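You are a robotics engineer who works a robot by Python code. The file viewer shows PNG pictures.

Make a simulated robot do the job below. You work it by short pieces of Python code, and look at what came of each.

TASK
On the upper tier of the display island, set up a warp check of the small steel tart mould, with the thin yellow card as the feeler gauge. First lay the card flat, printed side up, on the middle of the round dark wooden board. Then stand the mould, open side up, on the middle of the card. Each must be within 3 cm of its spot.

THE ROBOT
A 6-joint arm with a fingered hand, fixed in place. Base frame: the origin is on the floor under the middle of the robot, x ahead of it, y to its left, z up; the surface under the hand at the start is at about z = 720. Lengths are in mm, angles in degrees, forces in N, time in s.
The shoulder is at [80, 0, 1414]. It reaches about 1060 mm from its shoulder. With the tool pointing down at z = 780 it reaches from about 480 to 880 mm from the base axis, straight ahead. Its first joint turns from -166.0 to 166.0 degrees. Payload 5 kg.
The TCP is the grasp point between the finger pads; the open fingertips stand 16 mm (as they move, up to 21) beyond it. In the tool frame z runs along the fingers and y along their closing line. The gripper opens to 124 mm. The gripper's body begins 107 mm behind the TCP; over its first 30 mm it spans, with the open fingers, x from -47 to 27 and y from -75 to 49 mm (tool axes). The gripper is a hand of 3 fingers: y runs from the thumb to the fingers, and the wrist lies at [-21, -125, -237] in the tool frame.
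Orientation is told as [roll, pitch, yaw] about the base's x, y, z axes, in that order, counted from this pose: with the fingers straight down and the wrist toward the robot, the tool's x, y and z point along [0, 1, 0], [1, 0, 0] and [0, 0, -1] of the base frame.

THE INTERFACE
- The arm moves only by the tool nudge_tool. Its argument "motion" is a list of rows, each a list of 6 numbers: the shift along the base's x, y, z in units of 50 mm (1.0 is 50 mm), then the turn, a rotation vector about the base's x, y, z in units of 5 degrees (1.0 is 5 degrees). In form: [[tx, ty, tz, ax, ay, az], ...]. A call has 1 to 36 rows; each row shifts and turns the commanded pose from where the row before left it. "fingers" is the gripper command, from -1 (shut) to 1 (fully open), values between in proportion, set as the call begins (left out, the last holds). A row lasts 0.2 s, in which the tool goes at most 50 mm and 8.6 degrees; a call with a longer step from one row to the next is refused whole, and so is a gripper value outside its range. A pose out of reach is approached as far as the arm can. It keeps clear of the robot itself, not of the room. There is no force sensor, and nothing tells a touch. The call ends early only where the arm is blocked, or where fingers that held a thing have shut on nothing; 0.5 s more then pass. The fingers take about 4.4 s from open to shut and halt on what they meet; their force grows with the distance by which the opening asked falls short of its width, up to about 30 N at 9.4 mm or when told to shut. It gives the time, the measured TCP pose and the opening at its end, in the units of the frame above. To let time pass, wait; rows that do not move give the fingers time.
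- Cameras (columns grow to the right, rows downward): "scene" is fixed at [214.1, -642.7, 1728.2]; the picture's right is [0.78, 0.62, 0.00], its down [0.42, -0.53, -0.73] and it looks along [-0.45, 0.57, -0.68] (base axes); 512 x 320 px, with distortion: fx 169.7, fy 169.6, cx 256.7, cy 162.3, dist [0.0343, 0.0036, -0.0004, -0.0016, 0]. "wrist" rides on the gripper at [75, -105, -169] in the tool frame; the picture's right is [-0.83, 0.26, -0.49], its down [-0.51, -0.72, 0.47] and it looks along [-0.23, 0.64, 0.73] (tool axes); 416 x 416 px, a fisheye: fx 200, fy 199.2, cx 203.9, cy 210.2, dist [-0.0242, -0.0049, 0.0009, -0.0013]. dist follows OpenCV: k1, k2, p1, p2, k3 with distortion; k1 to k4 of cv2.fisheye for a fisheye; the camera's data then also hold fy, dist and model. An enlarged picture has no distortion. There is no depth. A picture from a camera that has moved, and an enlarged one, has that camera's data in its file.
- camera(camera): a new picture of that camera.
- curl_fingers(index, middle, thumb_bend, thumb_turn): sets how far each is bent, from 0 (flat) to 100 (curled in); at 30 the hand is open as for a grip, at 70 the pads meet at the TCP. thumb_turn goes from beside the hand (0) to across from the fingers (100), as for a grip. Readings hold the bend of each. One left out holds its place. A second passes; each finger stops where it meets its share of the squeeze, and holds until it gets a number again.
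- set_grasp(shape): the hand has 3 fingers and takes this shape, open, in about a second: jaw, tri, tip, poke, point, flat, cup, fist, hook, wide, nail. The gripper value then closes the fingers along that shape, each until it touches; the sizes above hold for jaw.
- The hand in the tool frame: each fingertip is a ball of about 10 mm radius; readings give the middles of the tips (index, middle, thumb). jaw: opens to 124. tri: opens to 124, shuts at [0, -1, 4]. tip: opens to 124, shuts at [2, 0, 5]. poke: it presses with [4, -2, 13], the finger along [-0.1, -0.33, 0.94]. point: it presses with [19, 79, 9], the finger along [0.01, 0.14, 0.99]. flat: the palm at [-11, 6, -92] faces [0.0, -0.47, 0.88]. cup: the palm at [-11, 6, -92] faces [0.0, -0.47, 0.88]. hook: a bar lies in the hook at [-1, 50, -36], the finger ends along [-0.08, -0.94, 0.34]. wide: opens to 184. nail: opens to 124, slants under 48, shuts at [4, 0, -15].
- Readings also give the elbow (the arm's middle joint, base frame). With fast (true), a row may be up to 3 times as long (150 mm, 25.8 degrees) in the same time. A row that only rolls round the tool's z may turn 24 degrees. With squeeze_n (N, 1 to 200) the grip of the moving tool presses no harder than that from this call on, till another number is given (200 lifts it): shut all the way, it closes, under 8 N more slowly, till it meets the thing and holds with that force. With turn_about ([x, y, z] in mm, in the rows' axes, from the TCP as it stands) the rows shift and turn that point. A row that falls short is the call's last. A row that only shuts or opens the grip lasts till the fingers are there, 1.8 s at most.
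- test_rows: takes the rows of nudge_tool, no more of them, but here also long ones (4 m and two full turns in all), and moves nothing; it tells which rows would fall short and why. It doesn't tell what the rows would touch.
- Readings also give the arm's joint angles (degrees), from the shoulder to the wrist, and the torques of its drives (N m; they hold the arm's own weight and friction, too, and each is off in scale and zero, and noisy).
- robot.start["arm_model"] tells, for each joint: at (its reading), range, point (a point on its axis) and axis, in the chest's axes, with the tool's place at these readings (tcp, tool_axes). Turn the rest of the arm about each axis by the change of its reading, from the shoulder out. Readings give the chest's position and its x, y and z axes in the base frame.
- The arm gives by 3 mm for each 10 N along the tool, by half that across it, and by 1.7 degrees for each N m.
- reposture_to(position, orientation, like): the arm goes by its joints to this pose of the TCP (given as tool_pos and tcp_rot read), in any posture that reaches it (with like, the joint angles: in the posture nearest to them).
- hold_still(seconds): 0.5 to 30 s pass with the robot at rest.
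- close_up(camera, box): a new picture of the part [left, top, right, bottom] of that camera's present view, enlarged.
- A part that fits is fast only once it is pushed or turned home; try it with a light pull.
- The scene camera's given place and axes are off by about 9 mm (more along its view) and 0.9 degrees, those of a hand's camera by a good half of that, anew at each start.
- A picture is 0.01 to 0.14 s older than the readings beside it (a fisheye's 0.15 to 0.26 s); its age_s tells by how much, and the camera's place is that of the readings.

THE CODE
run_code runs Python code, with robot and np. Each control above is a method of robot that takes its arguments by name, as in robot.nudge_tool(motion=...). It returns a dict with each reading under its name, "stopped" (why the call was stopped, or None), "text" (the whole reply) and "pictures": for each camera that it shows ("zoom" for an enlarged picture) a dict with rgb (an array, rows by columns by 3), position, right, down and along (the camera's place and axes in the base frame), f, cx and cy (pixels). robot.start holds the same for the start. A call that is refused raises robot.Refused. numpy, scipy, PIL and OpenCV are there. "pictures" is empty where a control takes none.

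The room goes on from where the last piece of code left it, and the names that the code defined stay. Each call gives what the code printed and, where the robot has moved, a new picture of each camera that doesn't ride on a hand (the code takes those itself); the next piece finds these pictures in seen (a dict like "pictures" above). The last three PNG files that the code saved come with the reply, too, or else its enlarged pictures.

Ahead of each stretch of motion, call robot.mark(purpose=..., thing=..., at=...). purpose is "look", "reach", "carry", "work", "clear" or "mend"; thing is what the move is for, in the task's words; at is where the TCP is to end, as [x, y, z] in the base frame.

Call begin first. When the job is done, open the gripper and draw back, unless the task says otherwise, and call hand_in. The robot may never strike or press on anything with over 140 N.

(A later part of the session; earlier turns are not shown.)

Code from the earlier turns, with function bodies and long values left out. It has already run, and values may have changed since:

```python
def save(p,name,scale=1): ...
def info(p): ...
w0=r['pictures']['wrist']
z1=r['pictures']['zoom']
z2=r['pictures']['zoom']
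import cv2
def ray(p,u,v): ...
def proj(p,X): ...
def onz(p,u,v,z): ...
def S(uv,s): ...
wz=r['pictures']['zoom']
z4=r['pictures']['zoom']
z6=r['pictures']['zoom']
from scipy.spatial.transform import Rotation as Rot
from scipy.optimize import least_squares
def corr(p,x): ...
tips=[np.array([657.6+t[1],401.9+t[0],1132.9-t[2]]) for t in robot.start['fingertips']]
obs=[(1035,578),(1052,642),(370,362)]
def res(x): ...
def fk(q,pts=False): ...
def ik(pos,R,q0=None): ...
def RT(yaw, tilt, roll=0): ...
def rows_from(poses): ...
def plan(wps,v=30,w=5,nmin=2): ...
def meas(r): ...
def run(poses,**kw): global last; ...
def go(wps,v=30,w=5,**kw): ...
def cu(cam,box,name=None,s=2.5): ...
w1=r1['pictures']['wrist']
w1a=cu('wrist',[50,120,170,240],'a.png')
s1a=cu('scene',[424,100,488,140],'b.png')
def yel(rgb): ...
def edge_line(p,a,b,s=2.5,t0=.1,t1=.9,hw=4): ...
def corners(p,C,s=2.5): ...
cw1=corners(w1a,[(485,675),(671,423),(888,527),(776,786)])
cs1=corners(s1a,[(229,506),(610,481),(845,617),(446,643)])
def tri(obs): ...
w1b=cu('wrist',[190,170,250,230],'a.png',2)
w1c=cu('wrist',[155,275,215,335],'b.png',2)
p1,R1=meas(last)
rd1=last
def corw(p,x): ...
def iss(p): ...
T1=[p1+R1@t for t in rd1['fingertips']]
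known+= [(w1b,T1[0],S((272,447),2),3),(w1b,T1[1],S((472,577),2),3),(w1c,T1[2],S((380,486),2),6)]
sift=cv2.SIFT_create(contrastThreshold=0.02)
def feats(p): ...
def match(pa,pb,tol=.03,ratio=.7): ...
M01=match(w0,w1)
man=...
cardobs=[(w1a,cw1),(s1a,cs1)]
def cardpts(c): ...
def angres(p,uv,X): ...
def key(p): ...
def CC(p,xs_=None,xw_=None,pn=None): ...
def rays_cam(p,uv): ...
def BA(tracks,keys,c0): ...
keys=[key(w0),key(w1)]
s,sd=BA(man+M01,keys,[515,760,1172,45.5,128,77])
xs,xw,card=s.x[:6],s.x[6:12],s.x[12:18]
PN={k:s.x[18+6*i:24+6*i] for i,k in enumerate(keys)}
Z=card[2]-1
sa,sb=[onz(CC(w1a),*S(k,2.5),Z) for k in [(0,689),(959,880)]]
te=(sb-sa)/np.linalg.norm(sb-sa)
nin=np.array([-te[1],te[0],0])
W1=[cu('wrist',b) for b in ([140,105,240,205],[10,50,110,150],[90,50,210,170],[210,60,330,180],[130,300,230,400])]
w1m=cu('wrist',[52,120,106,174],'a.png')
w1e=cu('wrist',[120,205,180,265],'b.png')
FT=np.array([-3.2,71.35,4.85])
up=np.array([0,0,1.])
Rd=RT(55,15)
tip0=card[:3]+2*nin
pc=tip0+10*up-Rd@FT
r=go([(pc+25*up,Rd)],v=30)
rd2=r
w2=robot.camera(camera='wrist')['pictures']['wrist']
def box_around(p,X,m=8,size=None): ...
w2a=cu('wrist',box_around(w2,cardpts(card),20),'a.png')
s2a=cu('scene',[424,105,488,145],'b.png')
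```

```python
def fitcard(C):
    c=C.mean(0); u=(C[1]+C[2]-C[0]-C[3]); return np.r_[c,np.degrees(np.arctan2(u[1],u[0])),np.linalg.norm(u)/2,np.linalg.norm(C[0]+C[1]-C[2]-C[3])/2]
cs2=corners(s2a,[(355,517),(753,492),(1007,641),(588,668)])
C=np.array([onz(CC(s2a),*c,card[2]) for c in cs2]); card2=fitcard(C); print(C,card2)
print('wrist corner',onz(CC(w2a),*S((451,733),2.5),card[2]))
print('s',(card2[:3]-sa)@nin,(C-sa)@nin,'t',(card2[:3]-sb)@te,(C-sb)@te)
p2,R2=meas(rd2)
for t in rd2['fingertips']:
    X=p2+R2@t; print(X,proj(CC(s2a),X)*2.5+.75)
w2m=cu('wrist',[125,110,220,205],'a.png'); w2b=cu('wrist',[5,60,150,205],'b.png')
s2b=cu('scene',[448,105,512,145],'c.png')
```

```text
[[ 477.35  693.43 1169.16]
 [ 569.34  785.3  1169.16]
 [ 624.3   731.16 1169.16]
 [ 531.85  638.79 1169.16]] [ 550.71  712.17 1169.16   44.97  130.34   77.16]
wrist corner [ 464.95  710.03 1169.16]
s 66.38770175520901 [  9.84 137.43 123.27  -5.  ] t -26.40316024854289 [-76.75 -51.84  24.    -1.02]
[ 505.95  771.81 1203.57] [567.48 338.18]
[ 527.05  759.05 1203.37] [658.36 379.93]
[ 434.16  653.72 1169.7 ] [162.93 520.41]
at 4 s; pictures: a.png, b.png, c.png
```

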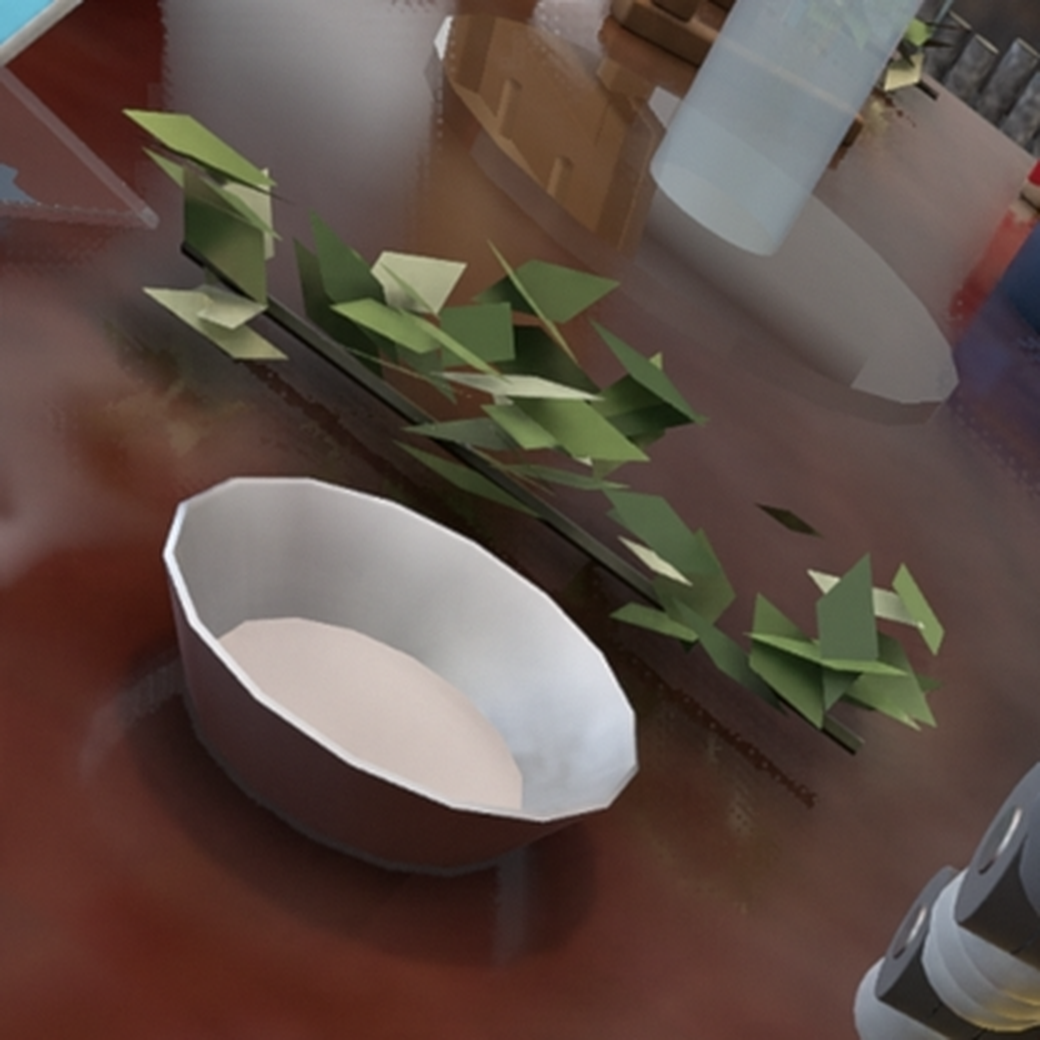

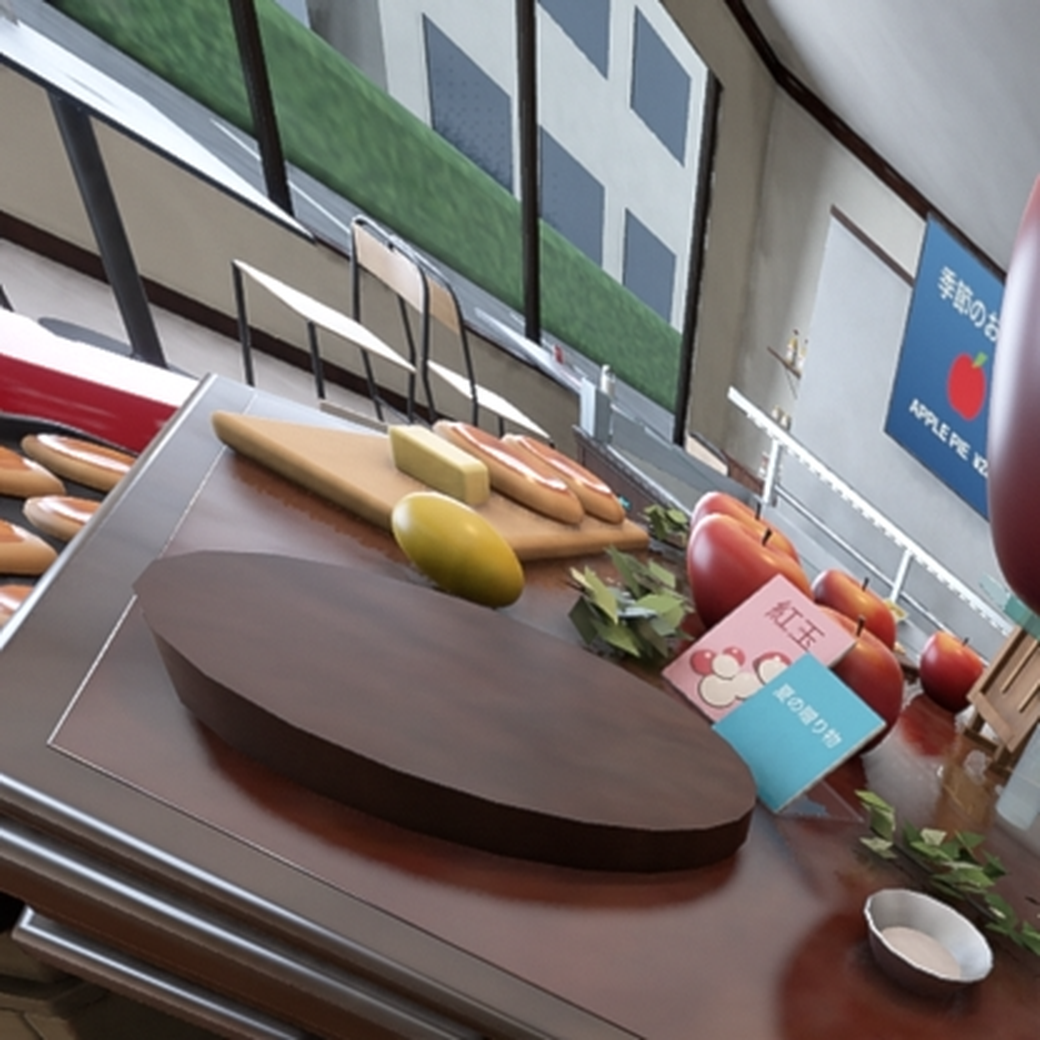

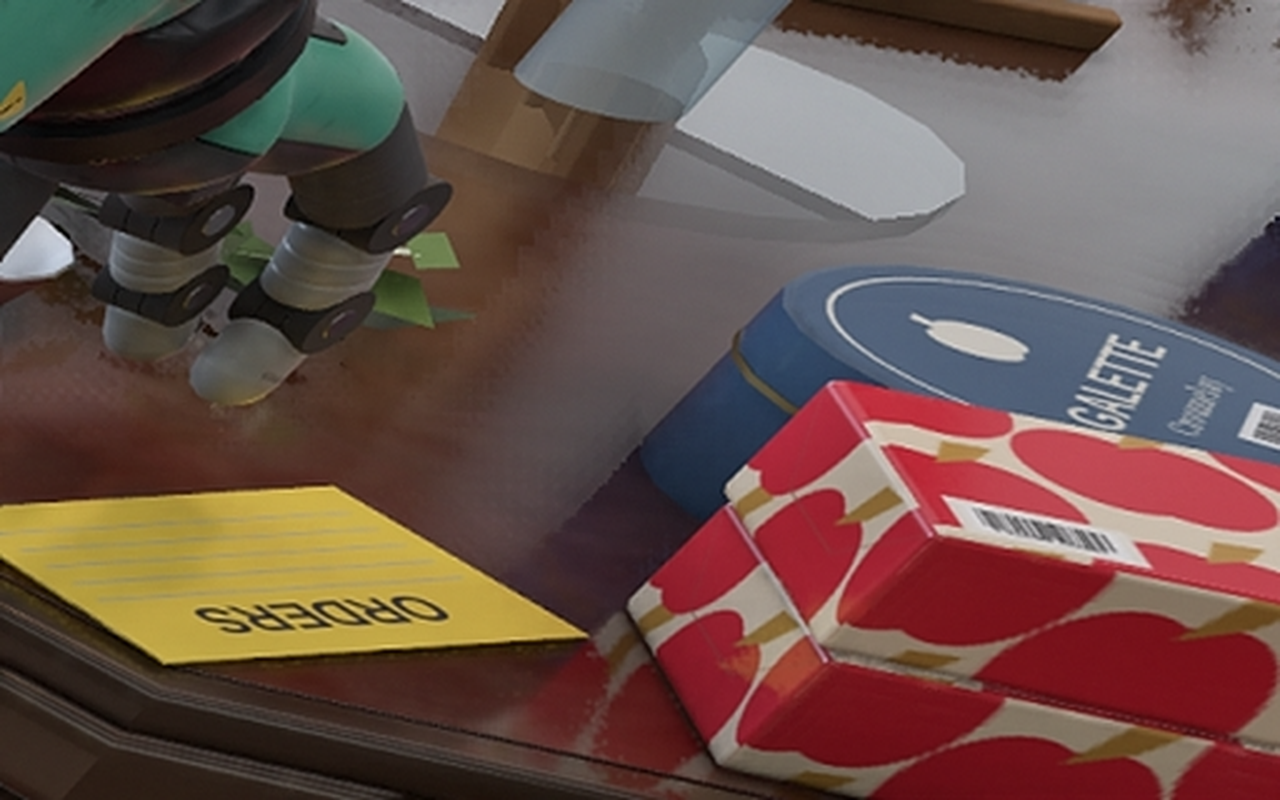

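```python
s2c=cu('scene',[424,105,488,145],'b.png')
w2c=cu('wrist',box_around(w2,cardpts(card2),20),'a.png')
print([proj(CC(w2c),X)*2.5+.75 for X in cardpts(card2)])
cs2=corners(s2c,[(355,517),(753,492),(1007,641),(588,668)])
C=np.array([onz(CC(s2c),*c,card[2]) for c in cs2]); print(fitcard(C))
```

```text
[array([285.12, 537.65]), array([437.63, 143.82]), array([675.78, 326.39]), array([643.74, 796.24])]
[ 550.7   712.16 1169.16   44.97  130.36   77.15]
at 4 s; pictures: b.png, a.png
```

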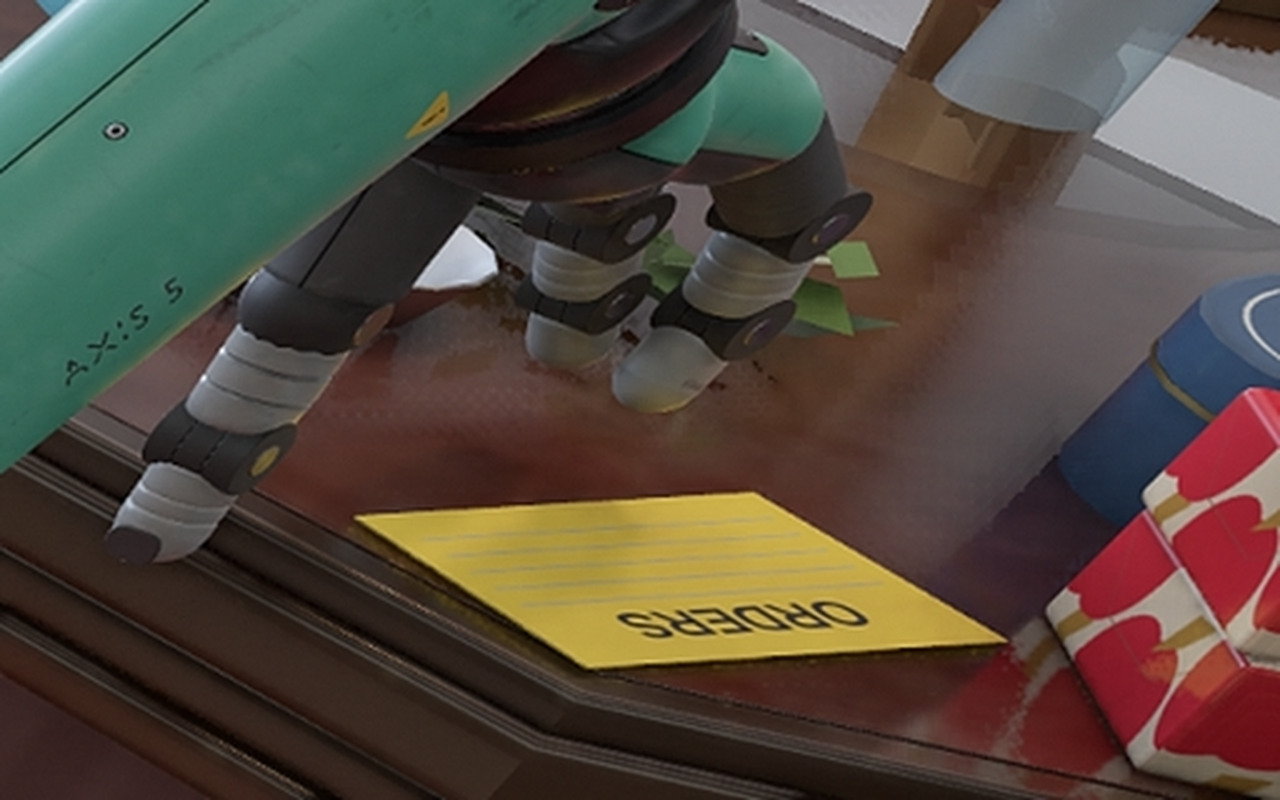

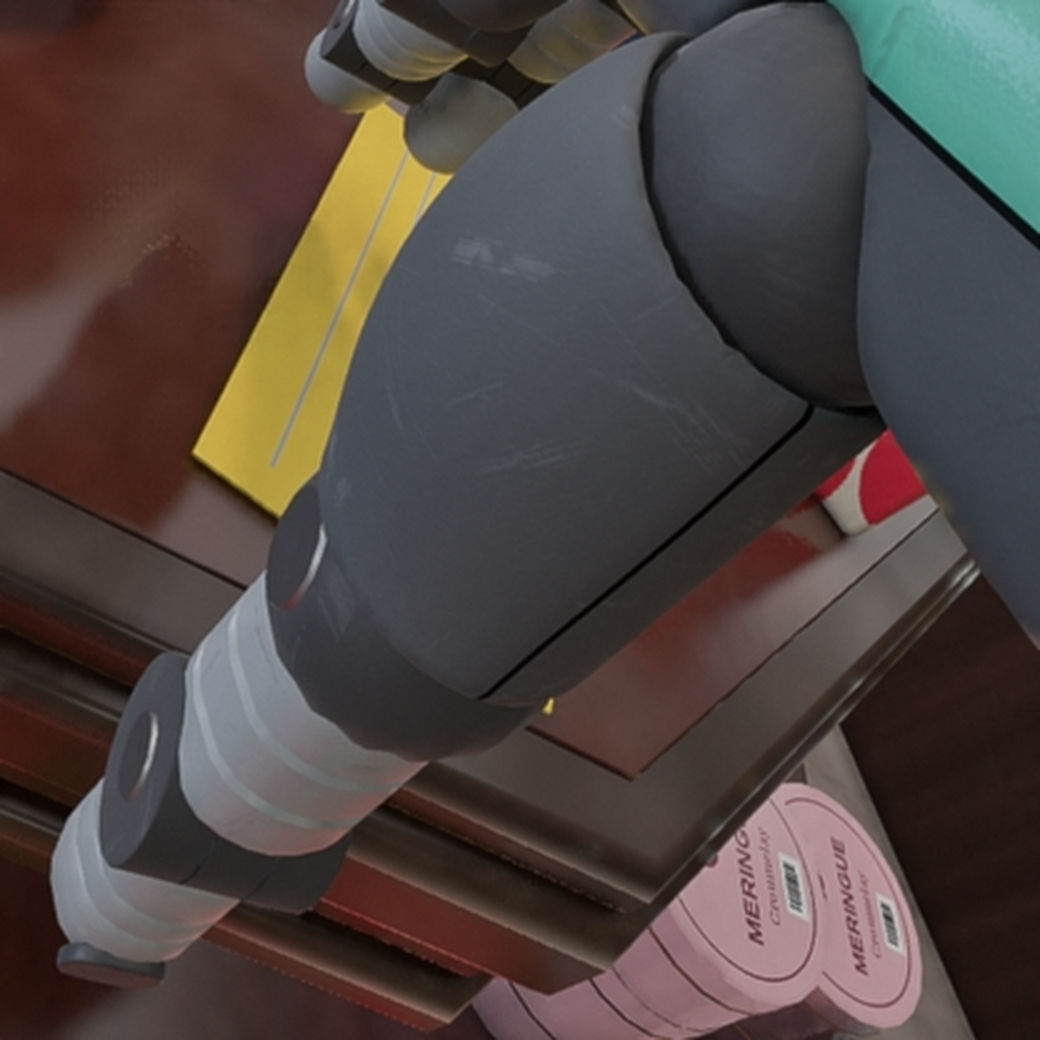

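```python
r=robot.hold_still(seconds=1.0); rd2=r; print(r['text'])
s2c=cu('scene',[424,105,488,145],'b.png')
w2=robot.camera(camera='wrist')['pictures']['wrist']
w2c=cu('wrist',box_around(w2,cardpts(card2),20),'a.png')
print([proj(CC(w2c),X)*2.5+.75 for X in cardpts(card2)])
```

```text
t: 5.4
tool_pos: [473.7, 709.5, 1190.0]
tcp_rot: [0.0, -15.0, 55.0]
opening: 124.0
shape: jaw
bend: [30.0, 30.0, 30.0, 97.0]
fingertips: [[9.1, 70.6, 4.5], [-15.5, 72.1, 5.2], [0.4, -71.4, 1.8]]
joint angles: [-60.7, 47.6, 0.0, 85.9, -4.6, -81.6, 4.2]
joint torques: [-0.72, 30.83, -0.44, 8.22, 0.02, 1.92, 0.05]
elbow: [243.8, 291.7, 1163.3]
chest position: [-0.7, 0.0, 1413.7]
chest axes: [[1.0, 0.0, 0.0], [0.0, 1.0, -0.0001], [0.0, 0.0001, 1.0]]
[array([281.99, 543.12]), array([435.58, 145.8 ]), array([676.42, 329.86]), array([644.76, 803.98])]
at 5 s; pictures: scene, b.png, a.png
```

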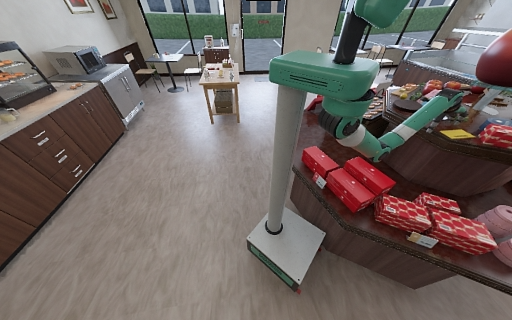

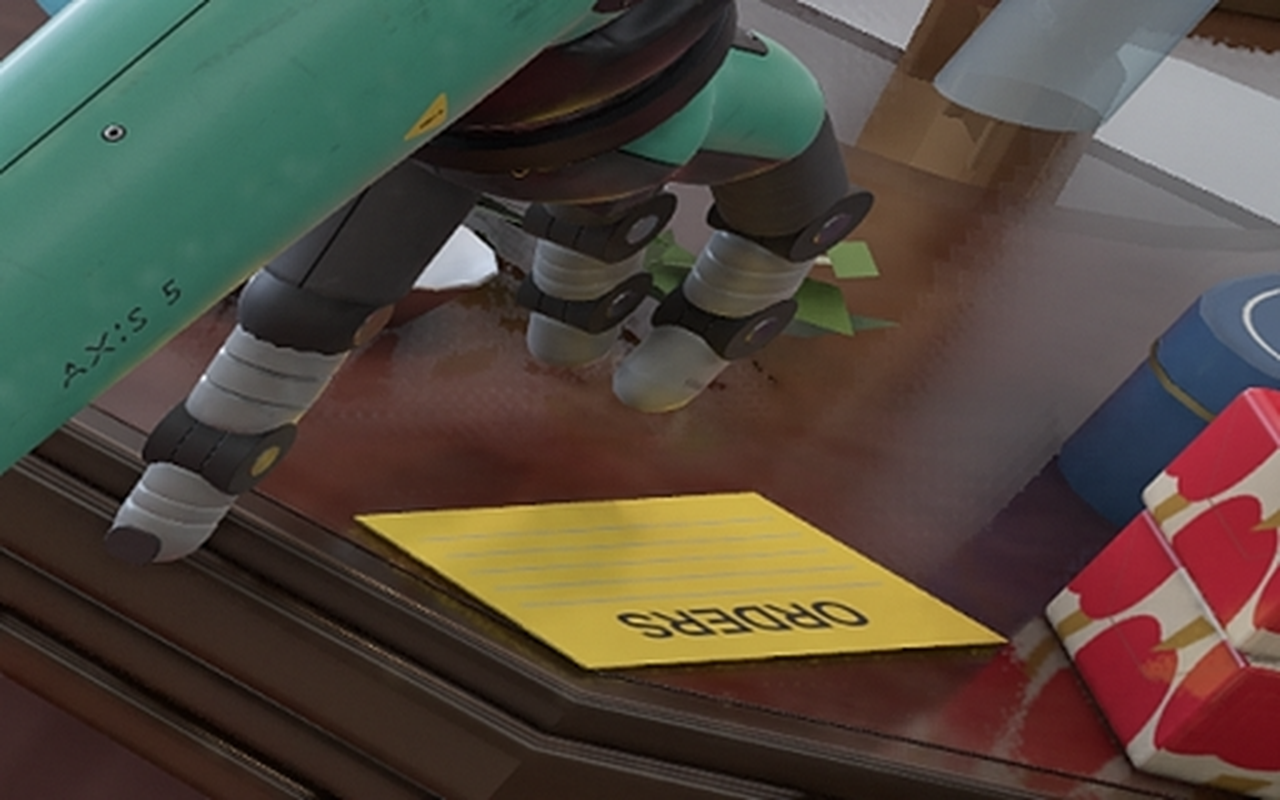

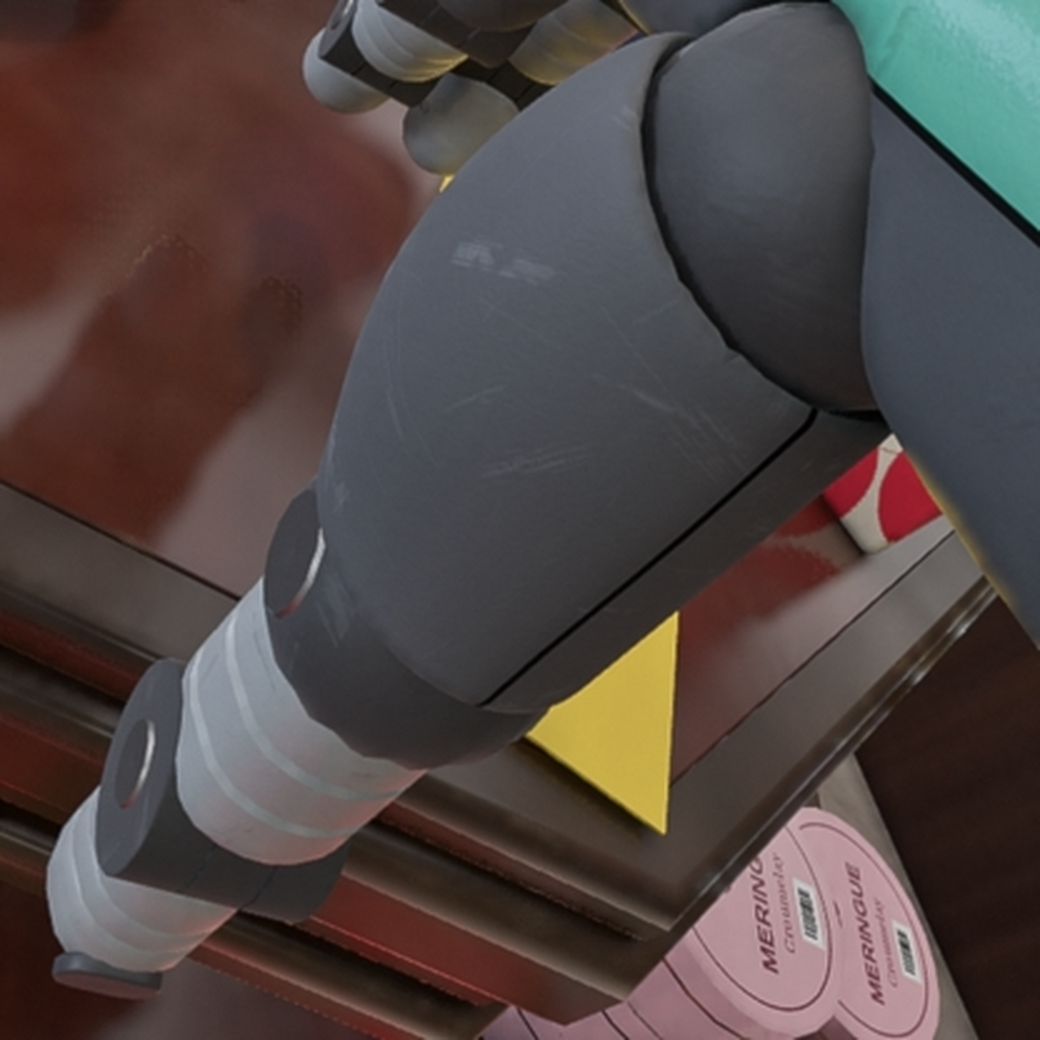

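```python
w2m=cu('wrist',[125,110,220,205],'a.png'); w2b=cu('wrist',[5,60,150,205],'b.png')
W2=[cu('wrist',b) for b in ([70,50,190,170],[190,80,310,200],[250,70,370,190],[160,290,290,416],[20,40,120,140])]+[w2m,w2c]
W1all=W1+[w1a,w1m,w1,w1b,w1c]
def notrobot(o):
    X=tri([(CC(p),u) for p,u in o]); return all(np.linalg.norm(X-p['position'])>170 for p,u in o) and np.linalg.norm(rays_cam(*o[0])-rays_cam(*o[1]))>.03
M12=[o for a in W1all for b in W2+[w2] for o in match(a,b,.025) if notrobot(o)]
M02=[o for a in (w0,wz) for b in W2+[w2] for o in match(a,b,.025) if notrobot(o)]
M01=[o for a in (w0,wz) for b in W1all for o in match(a,b,.025) if notrobot(o)]
Ms2=[o for a in (z1,z2,z4,s2b) for b in W2+[w2b] for o in match(a,b,.015) if notrobot(o)]
print(len(M12),len(M02),len(M01),len(Ms2))
save(W2[0],'c.png',2.5)
```

```text
264 56 125 22
at 5 s; pictures: a.png, b.png, c.png
```

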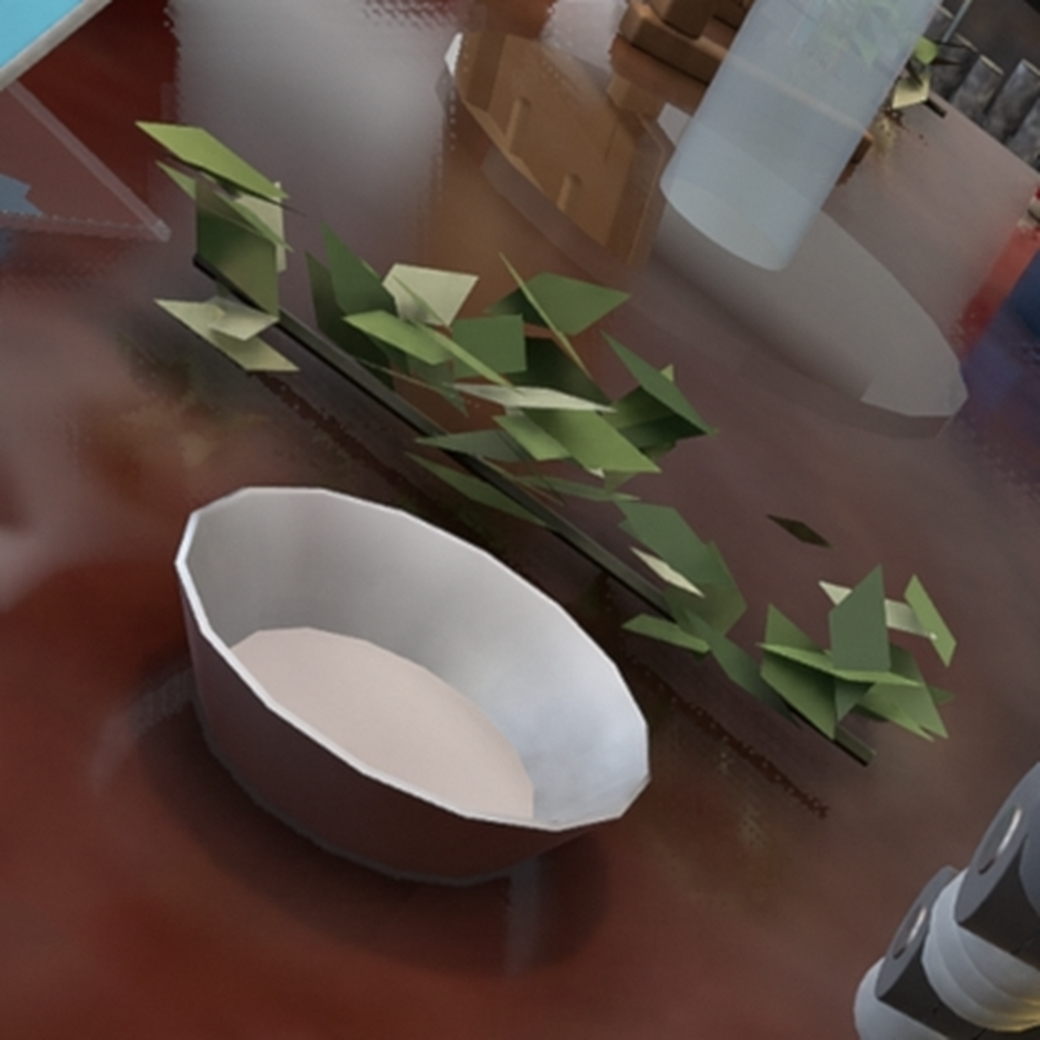

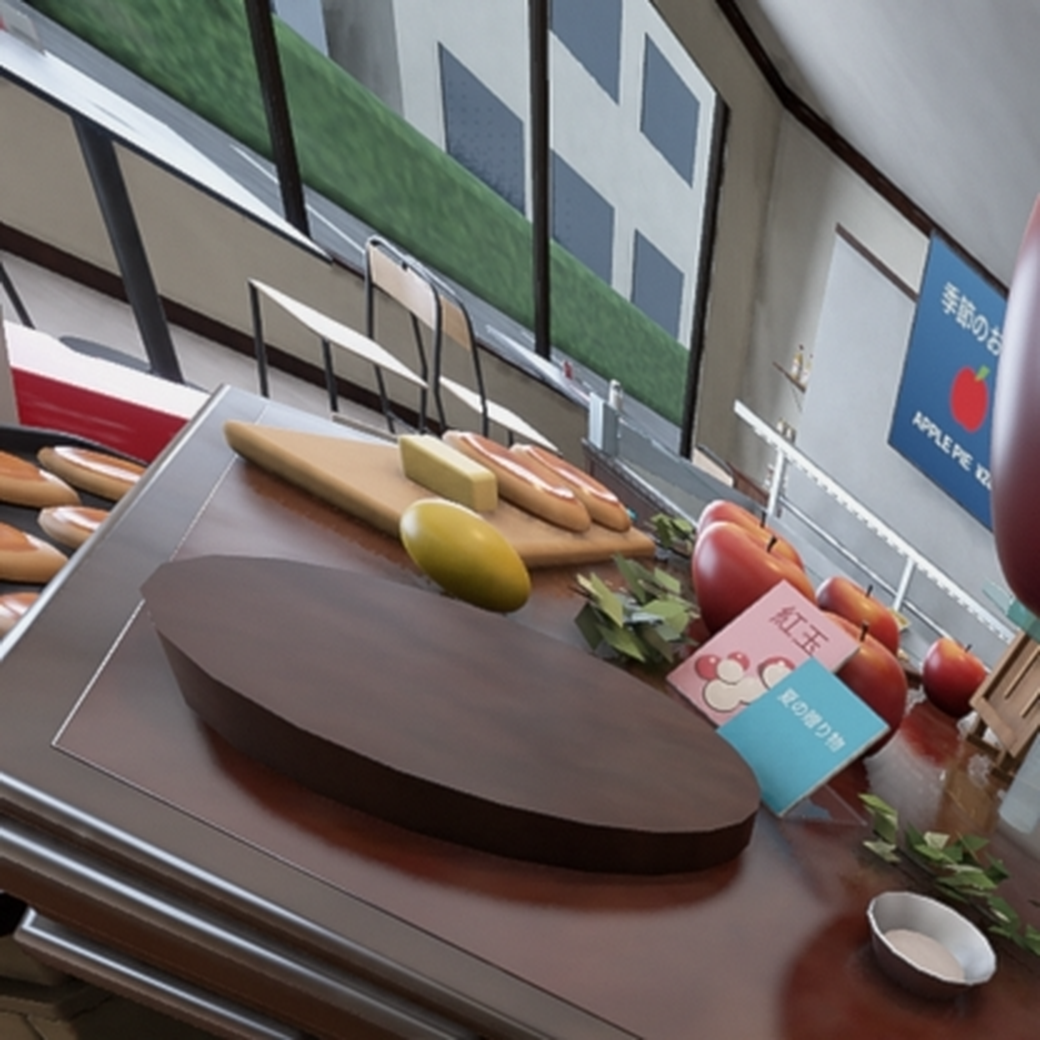

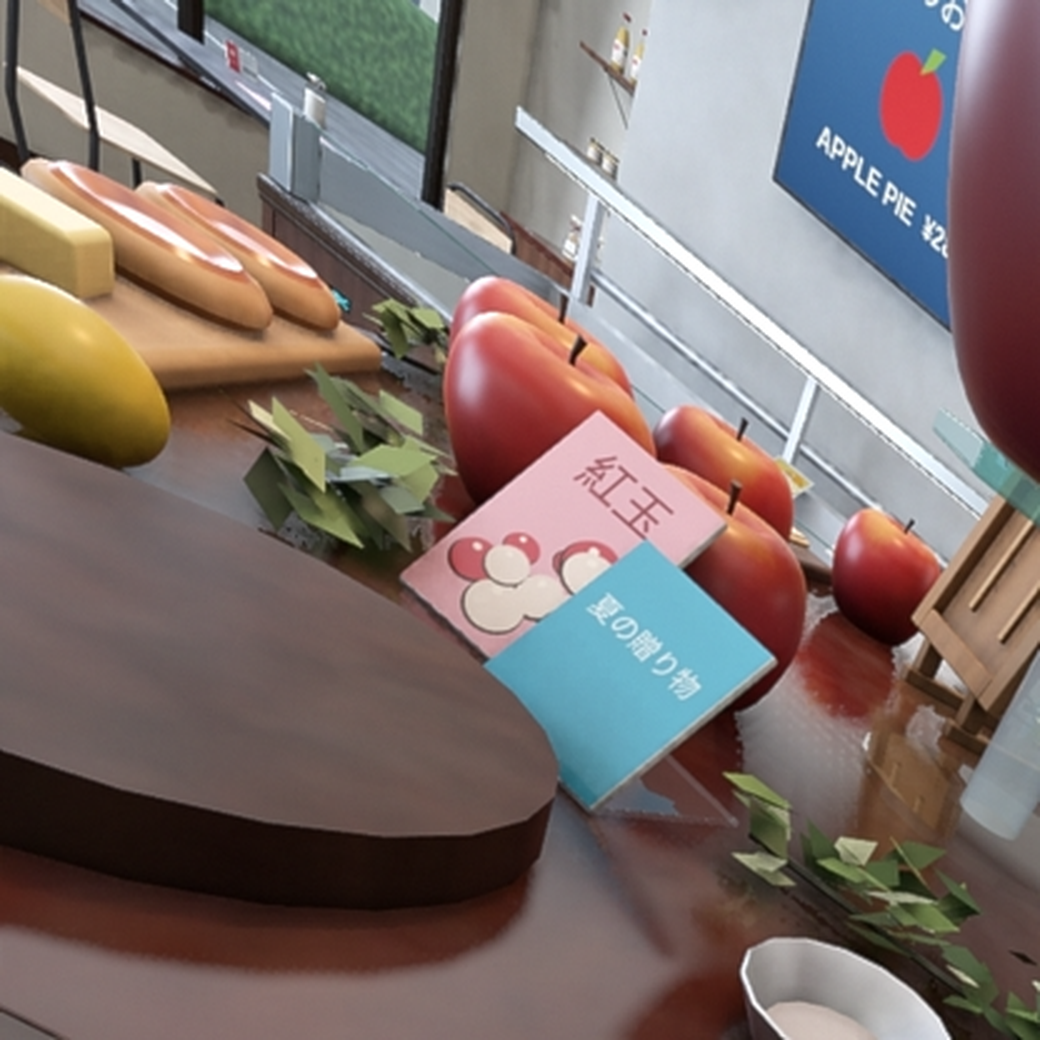

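```python
def T_(*a): return [(p,S(u,2.5)) for p,u in a]
multi=[T_((w2m,(155,300)),(w1m,(219,191)),(z2,(365,141))),
T_((w2m,(631,295)),(w1m,(789,79)),(z2,(824,119))),
T_((w2m,(501,253)),(w1m,(613,50)),(z2,(696,101))),
T_((w2m,(135,123)),(z2,(388,47))),
T_((w2m,(300,370)),(w1m,(433,230)),(z2,(474,180))),
T_((w2m,(948,739)),(w1a,(755,304)),(s1a,(853,432))),
T_((w2m,(880,563)),(w1a,(672,212)),(s1a,(786,314))),
T_((w2m,(661,472)),(w1m,(868,286)),(z2,(790,218))),
T_((W2[0],(599,409)),(z1,(683,133))),
T_((W2[0],(645,539)),(z1,(688,217))),
T_((W2[0],(777,661)),(z1,(775,279))),
T_((W2[0],(726,523)),(z1,(780,189))),
T_((W2[0],(590,811)),(z1,(561,398))),
T_((W2[0],(517,106)),(z4,(779,80))),
T_((w2b,(52,744)),(z1,(137,375))),
T_((w1e,(653,396)),(s1a,(600,771))),
[(w2c,S((666,835),2.5)),(s2c,cs2[3])]]
p2,R2=meas(rd2)
known=known[:9]+[(s2c,p2+R2@t,S(o,2.5),3) for t,o in zip(rd2['fingertips'],[(574,331),(662,376),(165,524)])]
SIG={key(w0):(.1,.5),key(w1):(.8,4),key(w2):(.1,.5)}
def BA(tracks,multi,c0):
    keys=list(SIG); camsp={}
    for o in tracks:
        for p,u in o: camsp.setdefault(key(p),p)
    cl=list(camsp); I=np.array([[cl.index(key(p)) for p,u in o] for o in tracks])
    D=np.array([[rays_cam(p,u) for p,u in o] for o in tracks]); Wt=np.array([[min(p['f'],800)/.5 for p,u in o] for o in tracks])
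    def res(x):
        a,b,c=x[:6],x[6:12],x[12:18]; pn={k:x[18+6*i:24+6*i] for i,k in enumerate(keys)}
        r=[a[:3]/.55,a[3:]/6,b[:3]/.35,b[3:]/3.3]
        for k,v in pn.items(): r+=[v[:3]/SIG[k][0],v[3:]/SIG[k][1]]
        for p,X,o,s in known: r.append((proj(CC(p,a,b,{}),X)-o)/s)
        for p,cs in cardobs:
            q=CC(p,a,b,pn)
            for X,o in zip(cardpts(c),cs): r.append((proj(q,X)-o)/.5)
        for o in multi:
            oc=[(CC(p,a,b,pn),u) for p,u in o]
            A=np.zeros((3,3)); bb=np.zeros(3); X=tri(oc)
            for p,u in oc:
                d=ray(p,*u); M=(np.eye(3)-np.outer(d,d))*(p['f']/(d@p['along'])**1.5/np.linalg.norm(X-p['position']))**2; A+=M; bb+=M@p['position']
            X=np.linalg.solve(A,bb)
            for p,u in oc: r.append((proj(p,X)-u)/.8)
        Q=[CC(camsp[k],a,b,pn) for k in cl]; B=np.array([np.array([q['right'],q['down'],q['along']]).T for q in Q]); O=np.array([q['position'] for q in Q])
        d=np.einsum('nkij,nkj->nki',B[I],D); t=O[I[:,1]]-O[I[:,0]]; t/=np.linalg.norm(t,axis=1)[:,None]
        e=np.einsum('ni,ni->n',np.cross(d[:,0],d[:,1]),t)
        sg=np.sqrt((np.linalg.norm(np.cross(d[:,1],t),axis=1)/Wt[:,0])**2+(np.linalg.norm(np.cross(d[:,0],t),axis=1)/Wt[:,1])**2)
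        e=e/sg; r.append(np.sign(e)*np.sqrt(2*np.log1p(e*e/2)))
        return np.concatenate(r)
    s=least_squares(res,np.r_[xs,xw,c0,np.concatenate([PN.get(k,np.zeros(6)) for k in keys])],max_nfev=30)
    return s,np.sqrt(np.diag(np.linalg.inv(s.jac.T@s.jac)))
s,sd=BA(M01+M12+M02+Ms2,multi,card); print(s.x.reshape(-1,6),'\n',sd.reshape(-1,6),'\n',s.fun[:156])
xs,xw,card=s.x[:6],s.x[6:12],s.x[12:18]; PN={k:s.x[18+6*i:24+6*i] for i,k in enumerate(SIG)}
for o in multi: print(tri([(CC(p),u) for p,u in o]))
```

```text
[[  -0.26   -0.01    0.8    -6.29   -8.59   12.82]
 [   0.31   -0.14   -0.32    8.14    0.46   -0.19]
 [ 516.69  757.78 1171.02   45.27  128.57   76.68]
 [   0.01   -0.06    0.04    0.41    0.11    0.46]
 [  -0.25    0.41   -0.85    2.57   -0.24   -2.13]
 [  -0.     -0.02    0.04    0.07   -0.12   -0.19]] 
 [[0.11 0.12 0.13 3.32 3.15 2.93]
 [0.14 0.14 0.11 0.64 0.68 1.01]
 [0.75 1.01 0.84 0.17 0.57 0.32]
 [0.09 0.09 0.08 0.48 0.48 0.46]
 [0.09 0.09 0.08 0.79 0.73 0.64]
 [0.08 0.09 0.08 0.46 0.48 0.43]] 
 [-0.47 -0.02  1.46 -1.05 -1.43  2.14  0.88 -0.41 -0.93  2.47  0.14 -0.06  0.15 -0.59  0.37  0.82  0.22  0.92 -0.31  0.51 -1.06  0.64 -0.06 -0.53 -0.01 -0.19
  0.39  0.15 -0.25 -0.37  1.55  0.59  1.8   0.05  1.24 -0.71 -0.26  0.03  0.59  0.09 -0.08 -0.31 -0.6   0.82  0.61 -0.15 -0.26  0.2  -1.04  0.62 -0.63  0.21
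 -0.6  -0.53  0.1  -0.18  0.08 -0.37  0.21 -0.3   0.6   0.05 -1.06 -0.82  1.16  0.62 -1.49 -0.2   0.61  0.58 -0.24  0.7   0.89 -0.16 -1.09 -0.53  0.27  0.14
 -0.98  0.4   1.69 -0.25 -1.   -0.94  1.28  1.17  0.37 -0.36  0.23 -0.35 -0.53  0.64  0.09  0.24 -0.63 -0.    1.14  0.08  0.29 -0.24  0.15 -0.24 -0.58  0.55
  0.17 -0.07  0.04 -0.18 -0.27  0.37  0.14  0.11  0.2  -0.25 -0.62  0.4  -0.16 -0.17  0.22  0.19 -0.02 -0.1   0.02  0.18  0.02 -0.27 -0.08  0.37  0.12  0.14
 -0.12 -0.01 -0.24 -0.04  0.36  0.1  -0.57 -0.36  0.68 -0.02 -0.12 -0.02 -0.03  0.08  0.18 -0.13 -0.63  0.29 -0.09  0.13  0.35  0.08 -2.35 -1.18 -0.8  -1.16]
[ 436.09  946.73 1180.45]
[ 526.47  967.87 1207.88]
[ 500.31  973.81 1202.87]
[ 430.23  970.07 1199.19]
[ 465.53  951.91 1175.27]
[ 584.46  876.64 1184.87]
[ 554.37  889.73 1209.22]
[ 526.48  925.91 1193.93]
[ 386.33 1141.08 1254.97]
[ 402.9  1071.15 1235.18]
[ 440.08  989.85 1239.21]
[ 430.89 1083.19 1253.68]
[ 390.16  958.52 1171.45]
[ 423.94 4831.82 1241.13]
[ 211.19  860.46 1166.72]
[ 535.55  639.42 1167.9 ]
[ 531.    634.22 1171.14]
at 5 s; pictures: none, as the robot has not moved
```

```python
Z=1169.5
sb=onz(CC(w1e),*S((653,394),2.5),Z); sa=onz(CC(w2b),*S((52,744),2.5),Z); te=(sb-sa)/np.linalg.norm(sb-sa); nin=np.array([-te[1],te[0],0])
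print(sa,sb,np.degrees(np.arctan2(nin[1],nin[0])),[(onz(CC(w2c),*S(k,2.5),Z)-sa)@nin for k in[(0,479),(245,592)]])
C=np.array([onz(CC(s2c),*c,card[2]) for c in cs2]); card2=fitcard(C); print(card2,'s',(card2[:3]-sa)@nin,(C-sa)@nin,'t',(card2[:3]-sb)@te,(C-sb)@te)
def fitcirc(obs,x0):
    def f(x):
        r=[]
        for p,L in obs:
            q=CC(p)
            for u in L:
                u=S(u,2.5); X=onz(q,*u,x[2]); d=X[:2]-x[:2]; Y=np.r_[x[:2]+d/np.linalg.norm(d)*x[3],x[2]]
                t=proj(q,Y+np.array([-d[1],d[0],0])*.01)-proj(q,Y); t/=np.linalg.norm(t); e=proj(q,Y)-u
                r.append(t[0]*e[1]-t[1]*e[0])
        return np.array(r)
    s=least_squares(f,x0); return s.x,s.fun
mould,f=fitcirc([(z2,[(298,218),(328,200),(385,197),(460,207),(540,232),(603,262),(635,295),(636,315),(590,333),(520,331),(440,315),(365,287),(303,243)]),
 (w2m,[(176,562),(192,512),(244,488),(321,488),(402,510),(480,547),(552,597),(613,657),(645,716),(649,773),(620,817),(558,830),(468,817),(365,772),(272,706),(204,632)]),
 (w1m,[(303,515),(310,457),(367,414),(455,396),(562,401),(668,428),(760,467),(830,521),(873,580),(883,637),(851,686),(782,714),(677,720),(555,699),(440,652),(347,587)])],[463,840,1192,38]); print('mould',mould,f.std())
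board,f=fitcirc([(z1,[(175,285),(215,260),(290,257),(400,272),(480,300),(535,340),(548,368),(520,390),(460,398),(380,393),(280,368),(200,325)]),
 (w2b,[(140,590),(160,564),(215,555),(290,561),(400,580),(560,634),(660,686),(735,750),(758,785),(760,805),(737,825),(660,833),(560,819),(440,785),(330,741),(230,686),(160,632)])],[299,940,1192,87]); print('board',board,f.std(),'s',(board[:3]-sa)@nin,'t',(board[:3]-sa)@te)
for u in [(205,745),(260,810),(340,855),(420,882),(500,875)]: print(np.linalg.norm((onz(CC(w2m),*S(u,2.5),Z)-mould[:3])[:2]),end=' ')
print('\nbox',[onz(CC(s2b),*S(k,2.5),Z) for k in[(626,610),(718,768)]])
```

```text
[ 213.26  856.57 1169.5 ] [ 534.43  639.04 1169.5 ] 55.889332291026456 [np.float64(-0.3591987354227402), np.float64(1.1021172958499077)]
[ 549.84  706.93 1171.02   44.67  129.07   76.76] s 64.8498579145565 [  8.98 135.31 121.    -5.89] t -25.315980271558775 [-75.53 -50.46  24.94  -0.21]
mould [ 459.32  849.98 1189.16   38.01] 0.728647375213106
board [ 291.3   944.66 1188.6    85.71] 0.8420496076891675 s 116.69533816420196 t 15.210475022520493
30.38198296084209 31.205566171862024 30.022794538659586 29.859703866450165 28.440538437109186 
box [array([ 632.33,  751.1 , 1169.5 ]), array([ 646.66,  668.77, 1169.5 ])]
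at 5 s; pictures: none, as the robot has not moved
```

```python
tip0=card2[:3]+3*nin
pc=tip0+10*up-Rd@FT+np.array([1.5,-.4,0])
robot.mark(purpose='reach',thing='thin yellow card',at=[float(x) for x in pc])
poses=plan([(pc+np.array([-3,4,12]),Rd)],v=22)[:-1]+[(pc+np.array([-1,1.5,9]),Rd),(pc+4*up,Rd),(pc+1*up,Rd),(pc-1*up,Rd),(pc-1*up,Rd)]
r=run(poses)
s3=cu('scene',[432,112,488,147],'b.png')
w3=cu('wrist',[150,150,290,290],'a.png')
```

```text
stopped None t 7.4 pos [ 509.4  653.1 1166.9] err [-0.7 -0.3  0.7] rot [0.0, -15.3, 54.9] roterr [ 0.25 -0.17 -0.1 ] open 124.0 
 q [-55.3, 42.3, 0.0, 92.3, -0.4, -82.3, 0.3] tq [-0.85, 27.04, -0.48, 6.75, 0.28, 1.5, -0.02] 
 tips [[9.1, 70.6, 4.5], [-15.5, 72.1, 5.2], [0.4, -71.4, 1.8]] bend [30.0, 30.0, 30.0, 97.0]
at 7 s; pictures: scene, b.png, a.png
```

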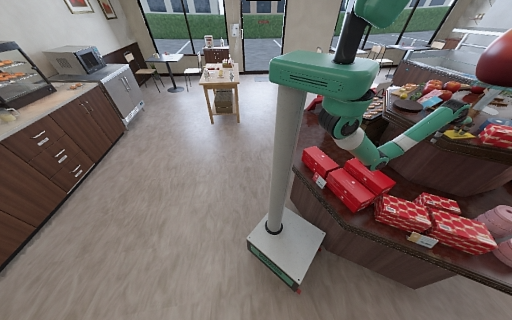

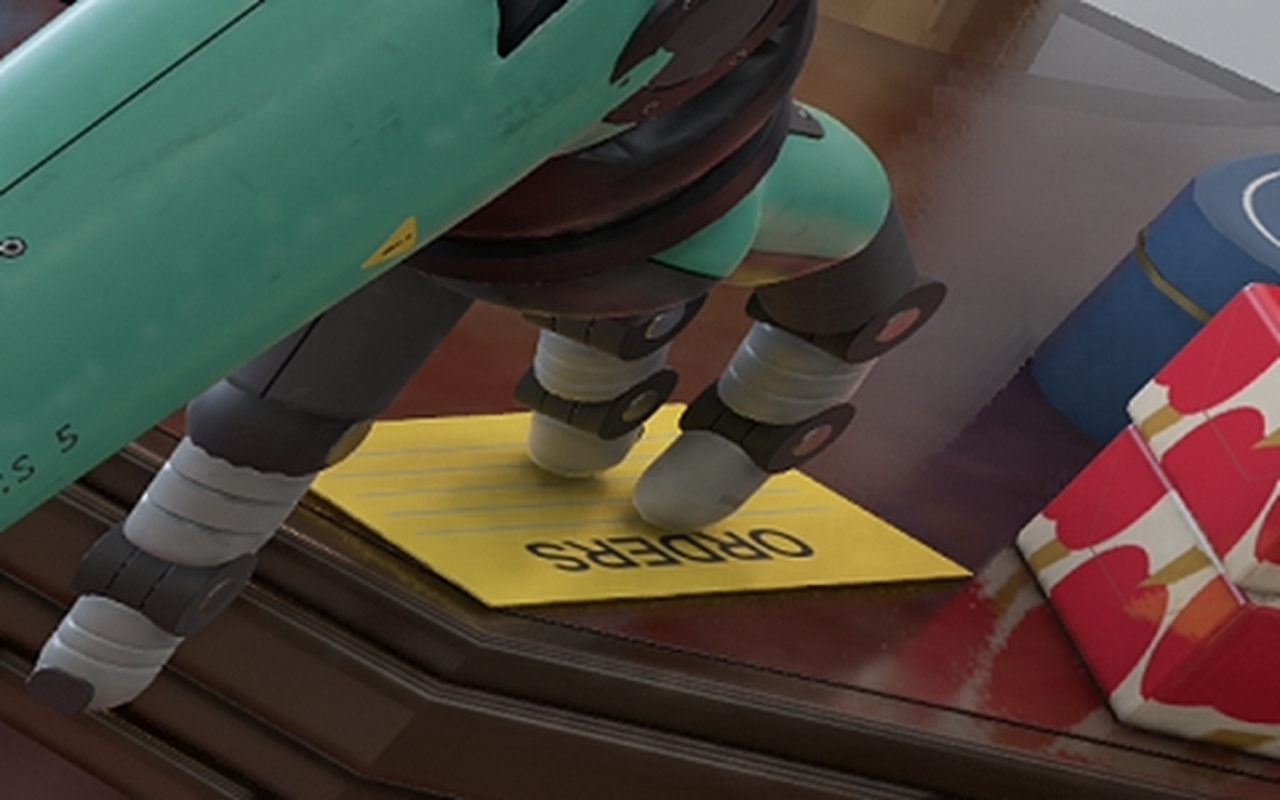

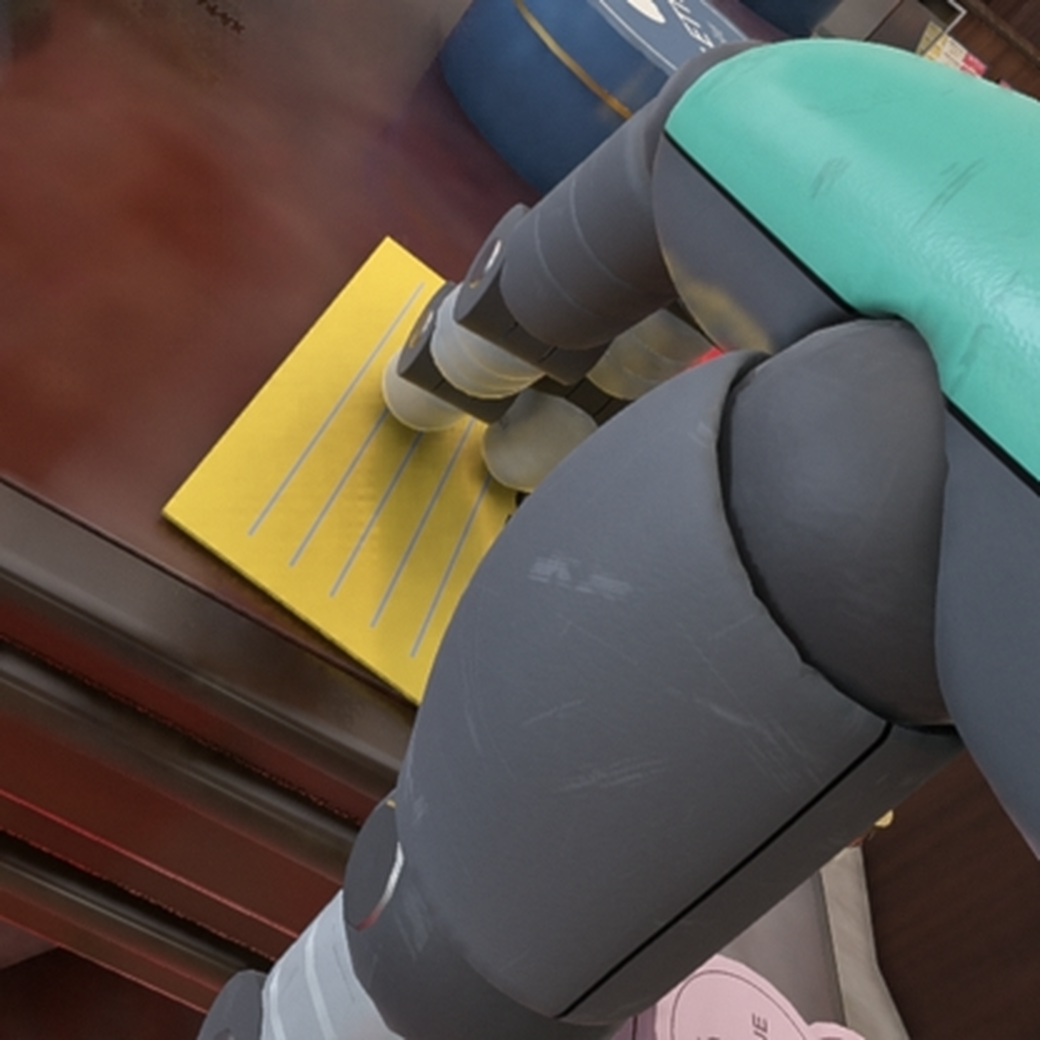

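```python
pe=pc-2.5*up-62*nin-22*te
robot.mark(purpose='work',thing='thin yellow card',at=[float(x) for x in pe])
ps=pc-2.5*up
tt=(1-np.cos(np.linspace(0,np.pi,10)[1:]))/2
r=run([(ps,Rd)]+[(ps+(pe-ps)*t,Rd) for t in tt]+[(pe,Rd)])
s4=cu('scene',[428,118,484,153],'b.png')
w4=cu('wrist',[150,150,290,290],'a.png')
```

```text
stopped None t 9.8 pos [ 457.   614.1 1166.6] err [-0.2 -0.3  1.9] rot [-0.2, -15.8, 54.9] roterr [ 0.54 -0.62 -0.15] open 124.0 
 q [-57.5, 35.7, 0.0, 105.6, -2.1, -88.5, 1.5] tq [-0.7, 22.25, -0.19, 5.43, 0.2, 0.38, -0.08] 
 tips [[9.1, 70.6, 4.5], [-15.5, 72.1, 5.2], [0.4, -71.4, 1.8]] bend [30.0, 30.0, 30.0, 97.0]
at 10 s; pictures: scene, b.png, a.png
```

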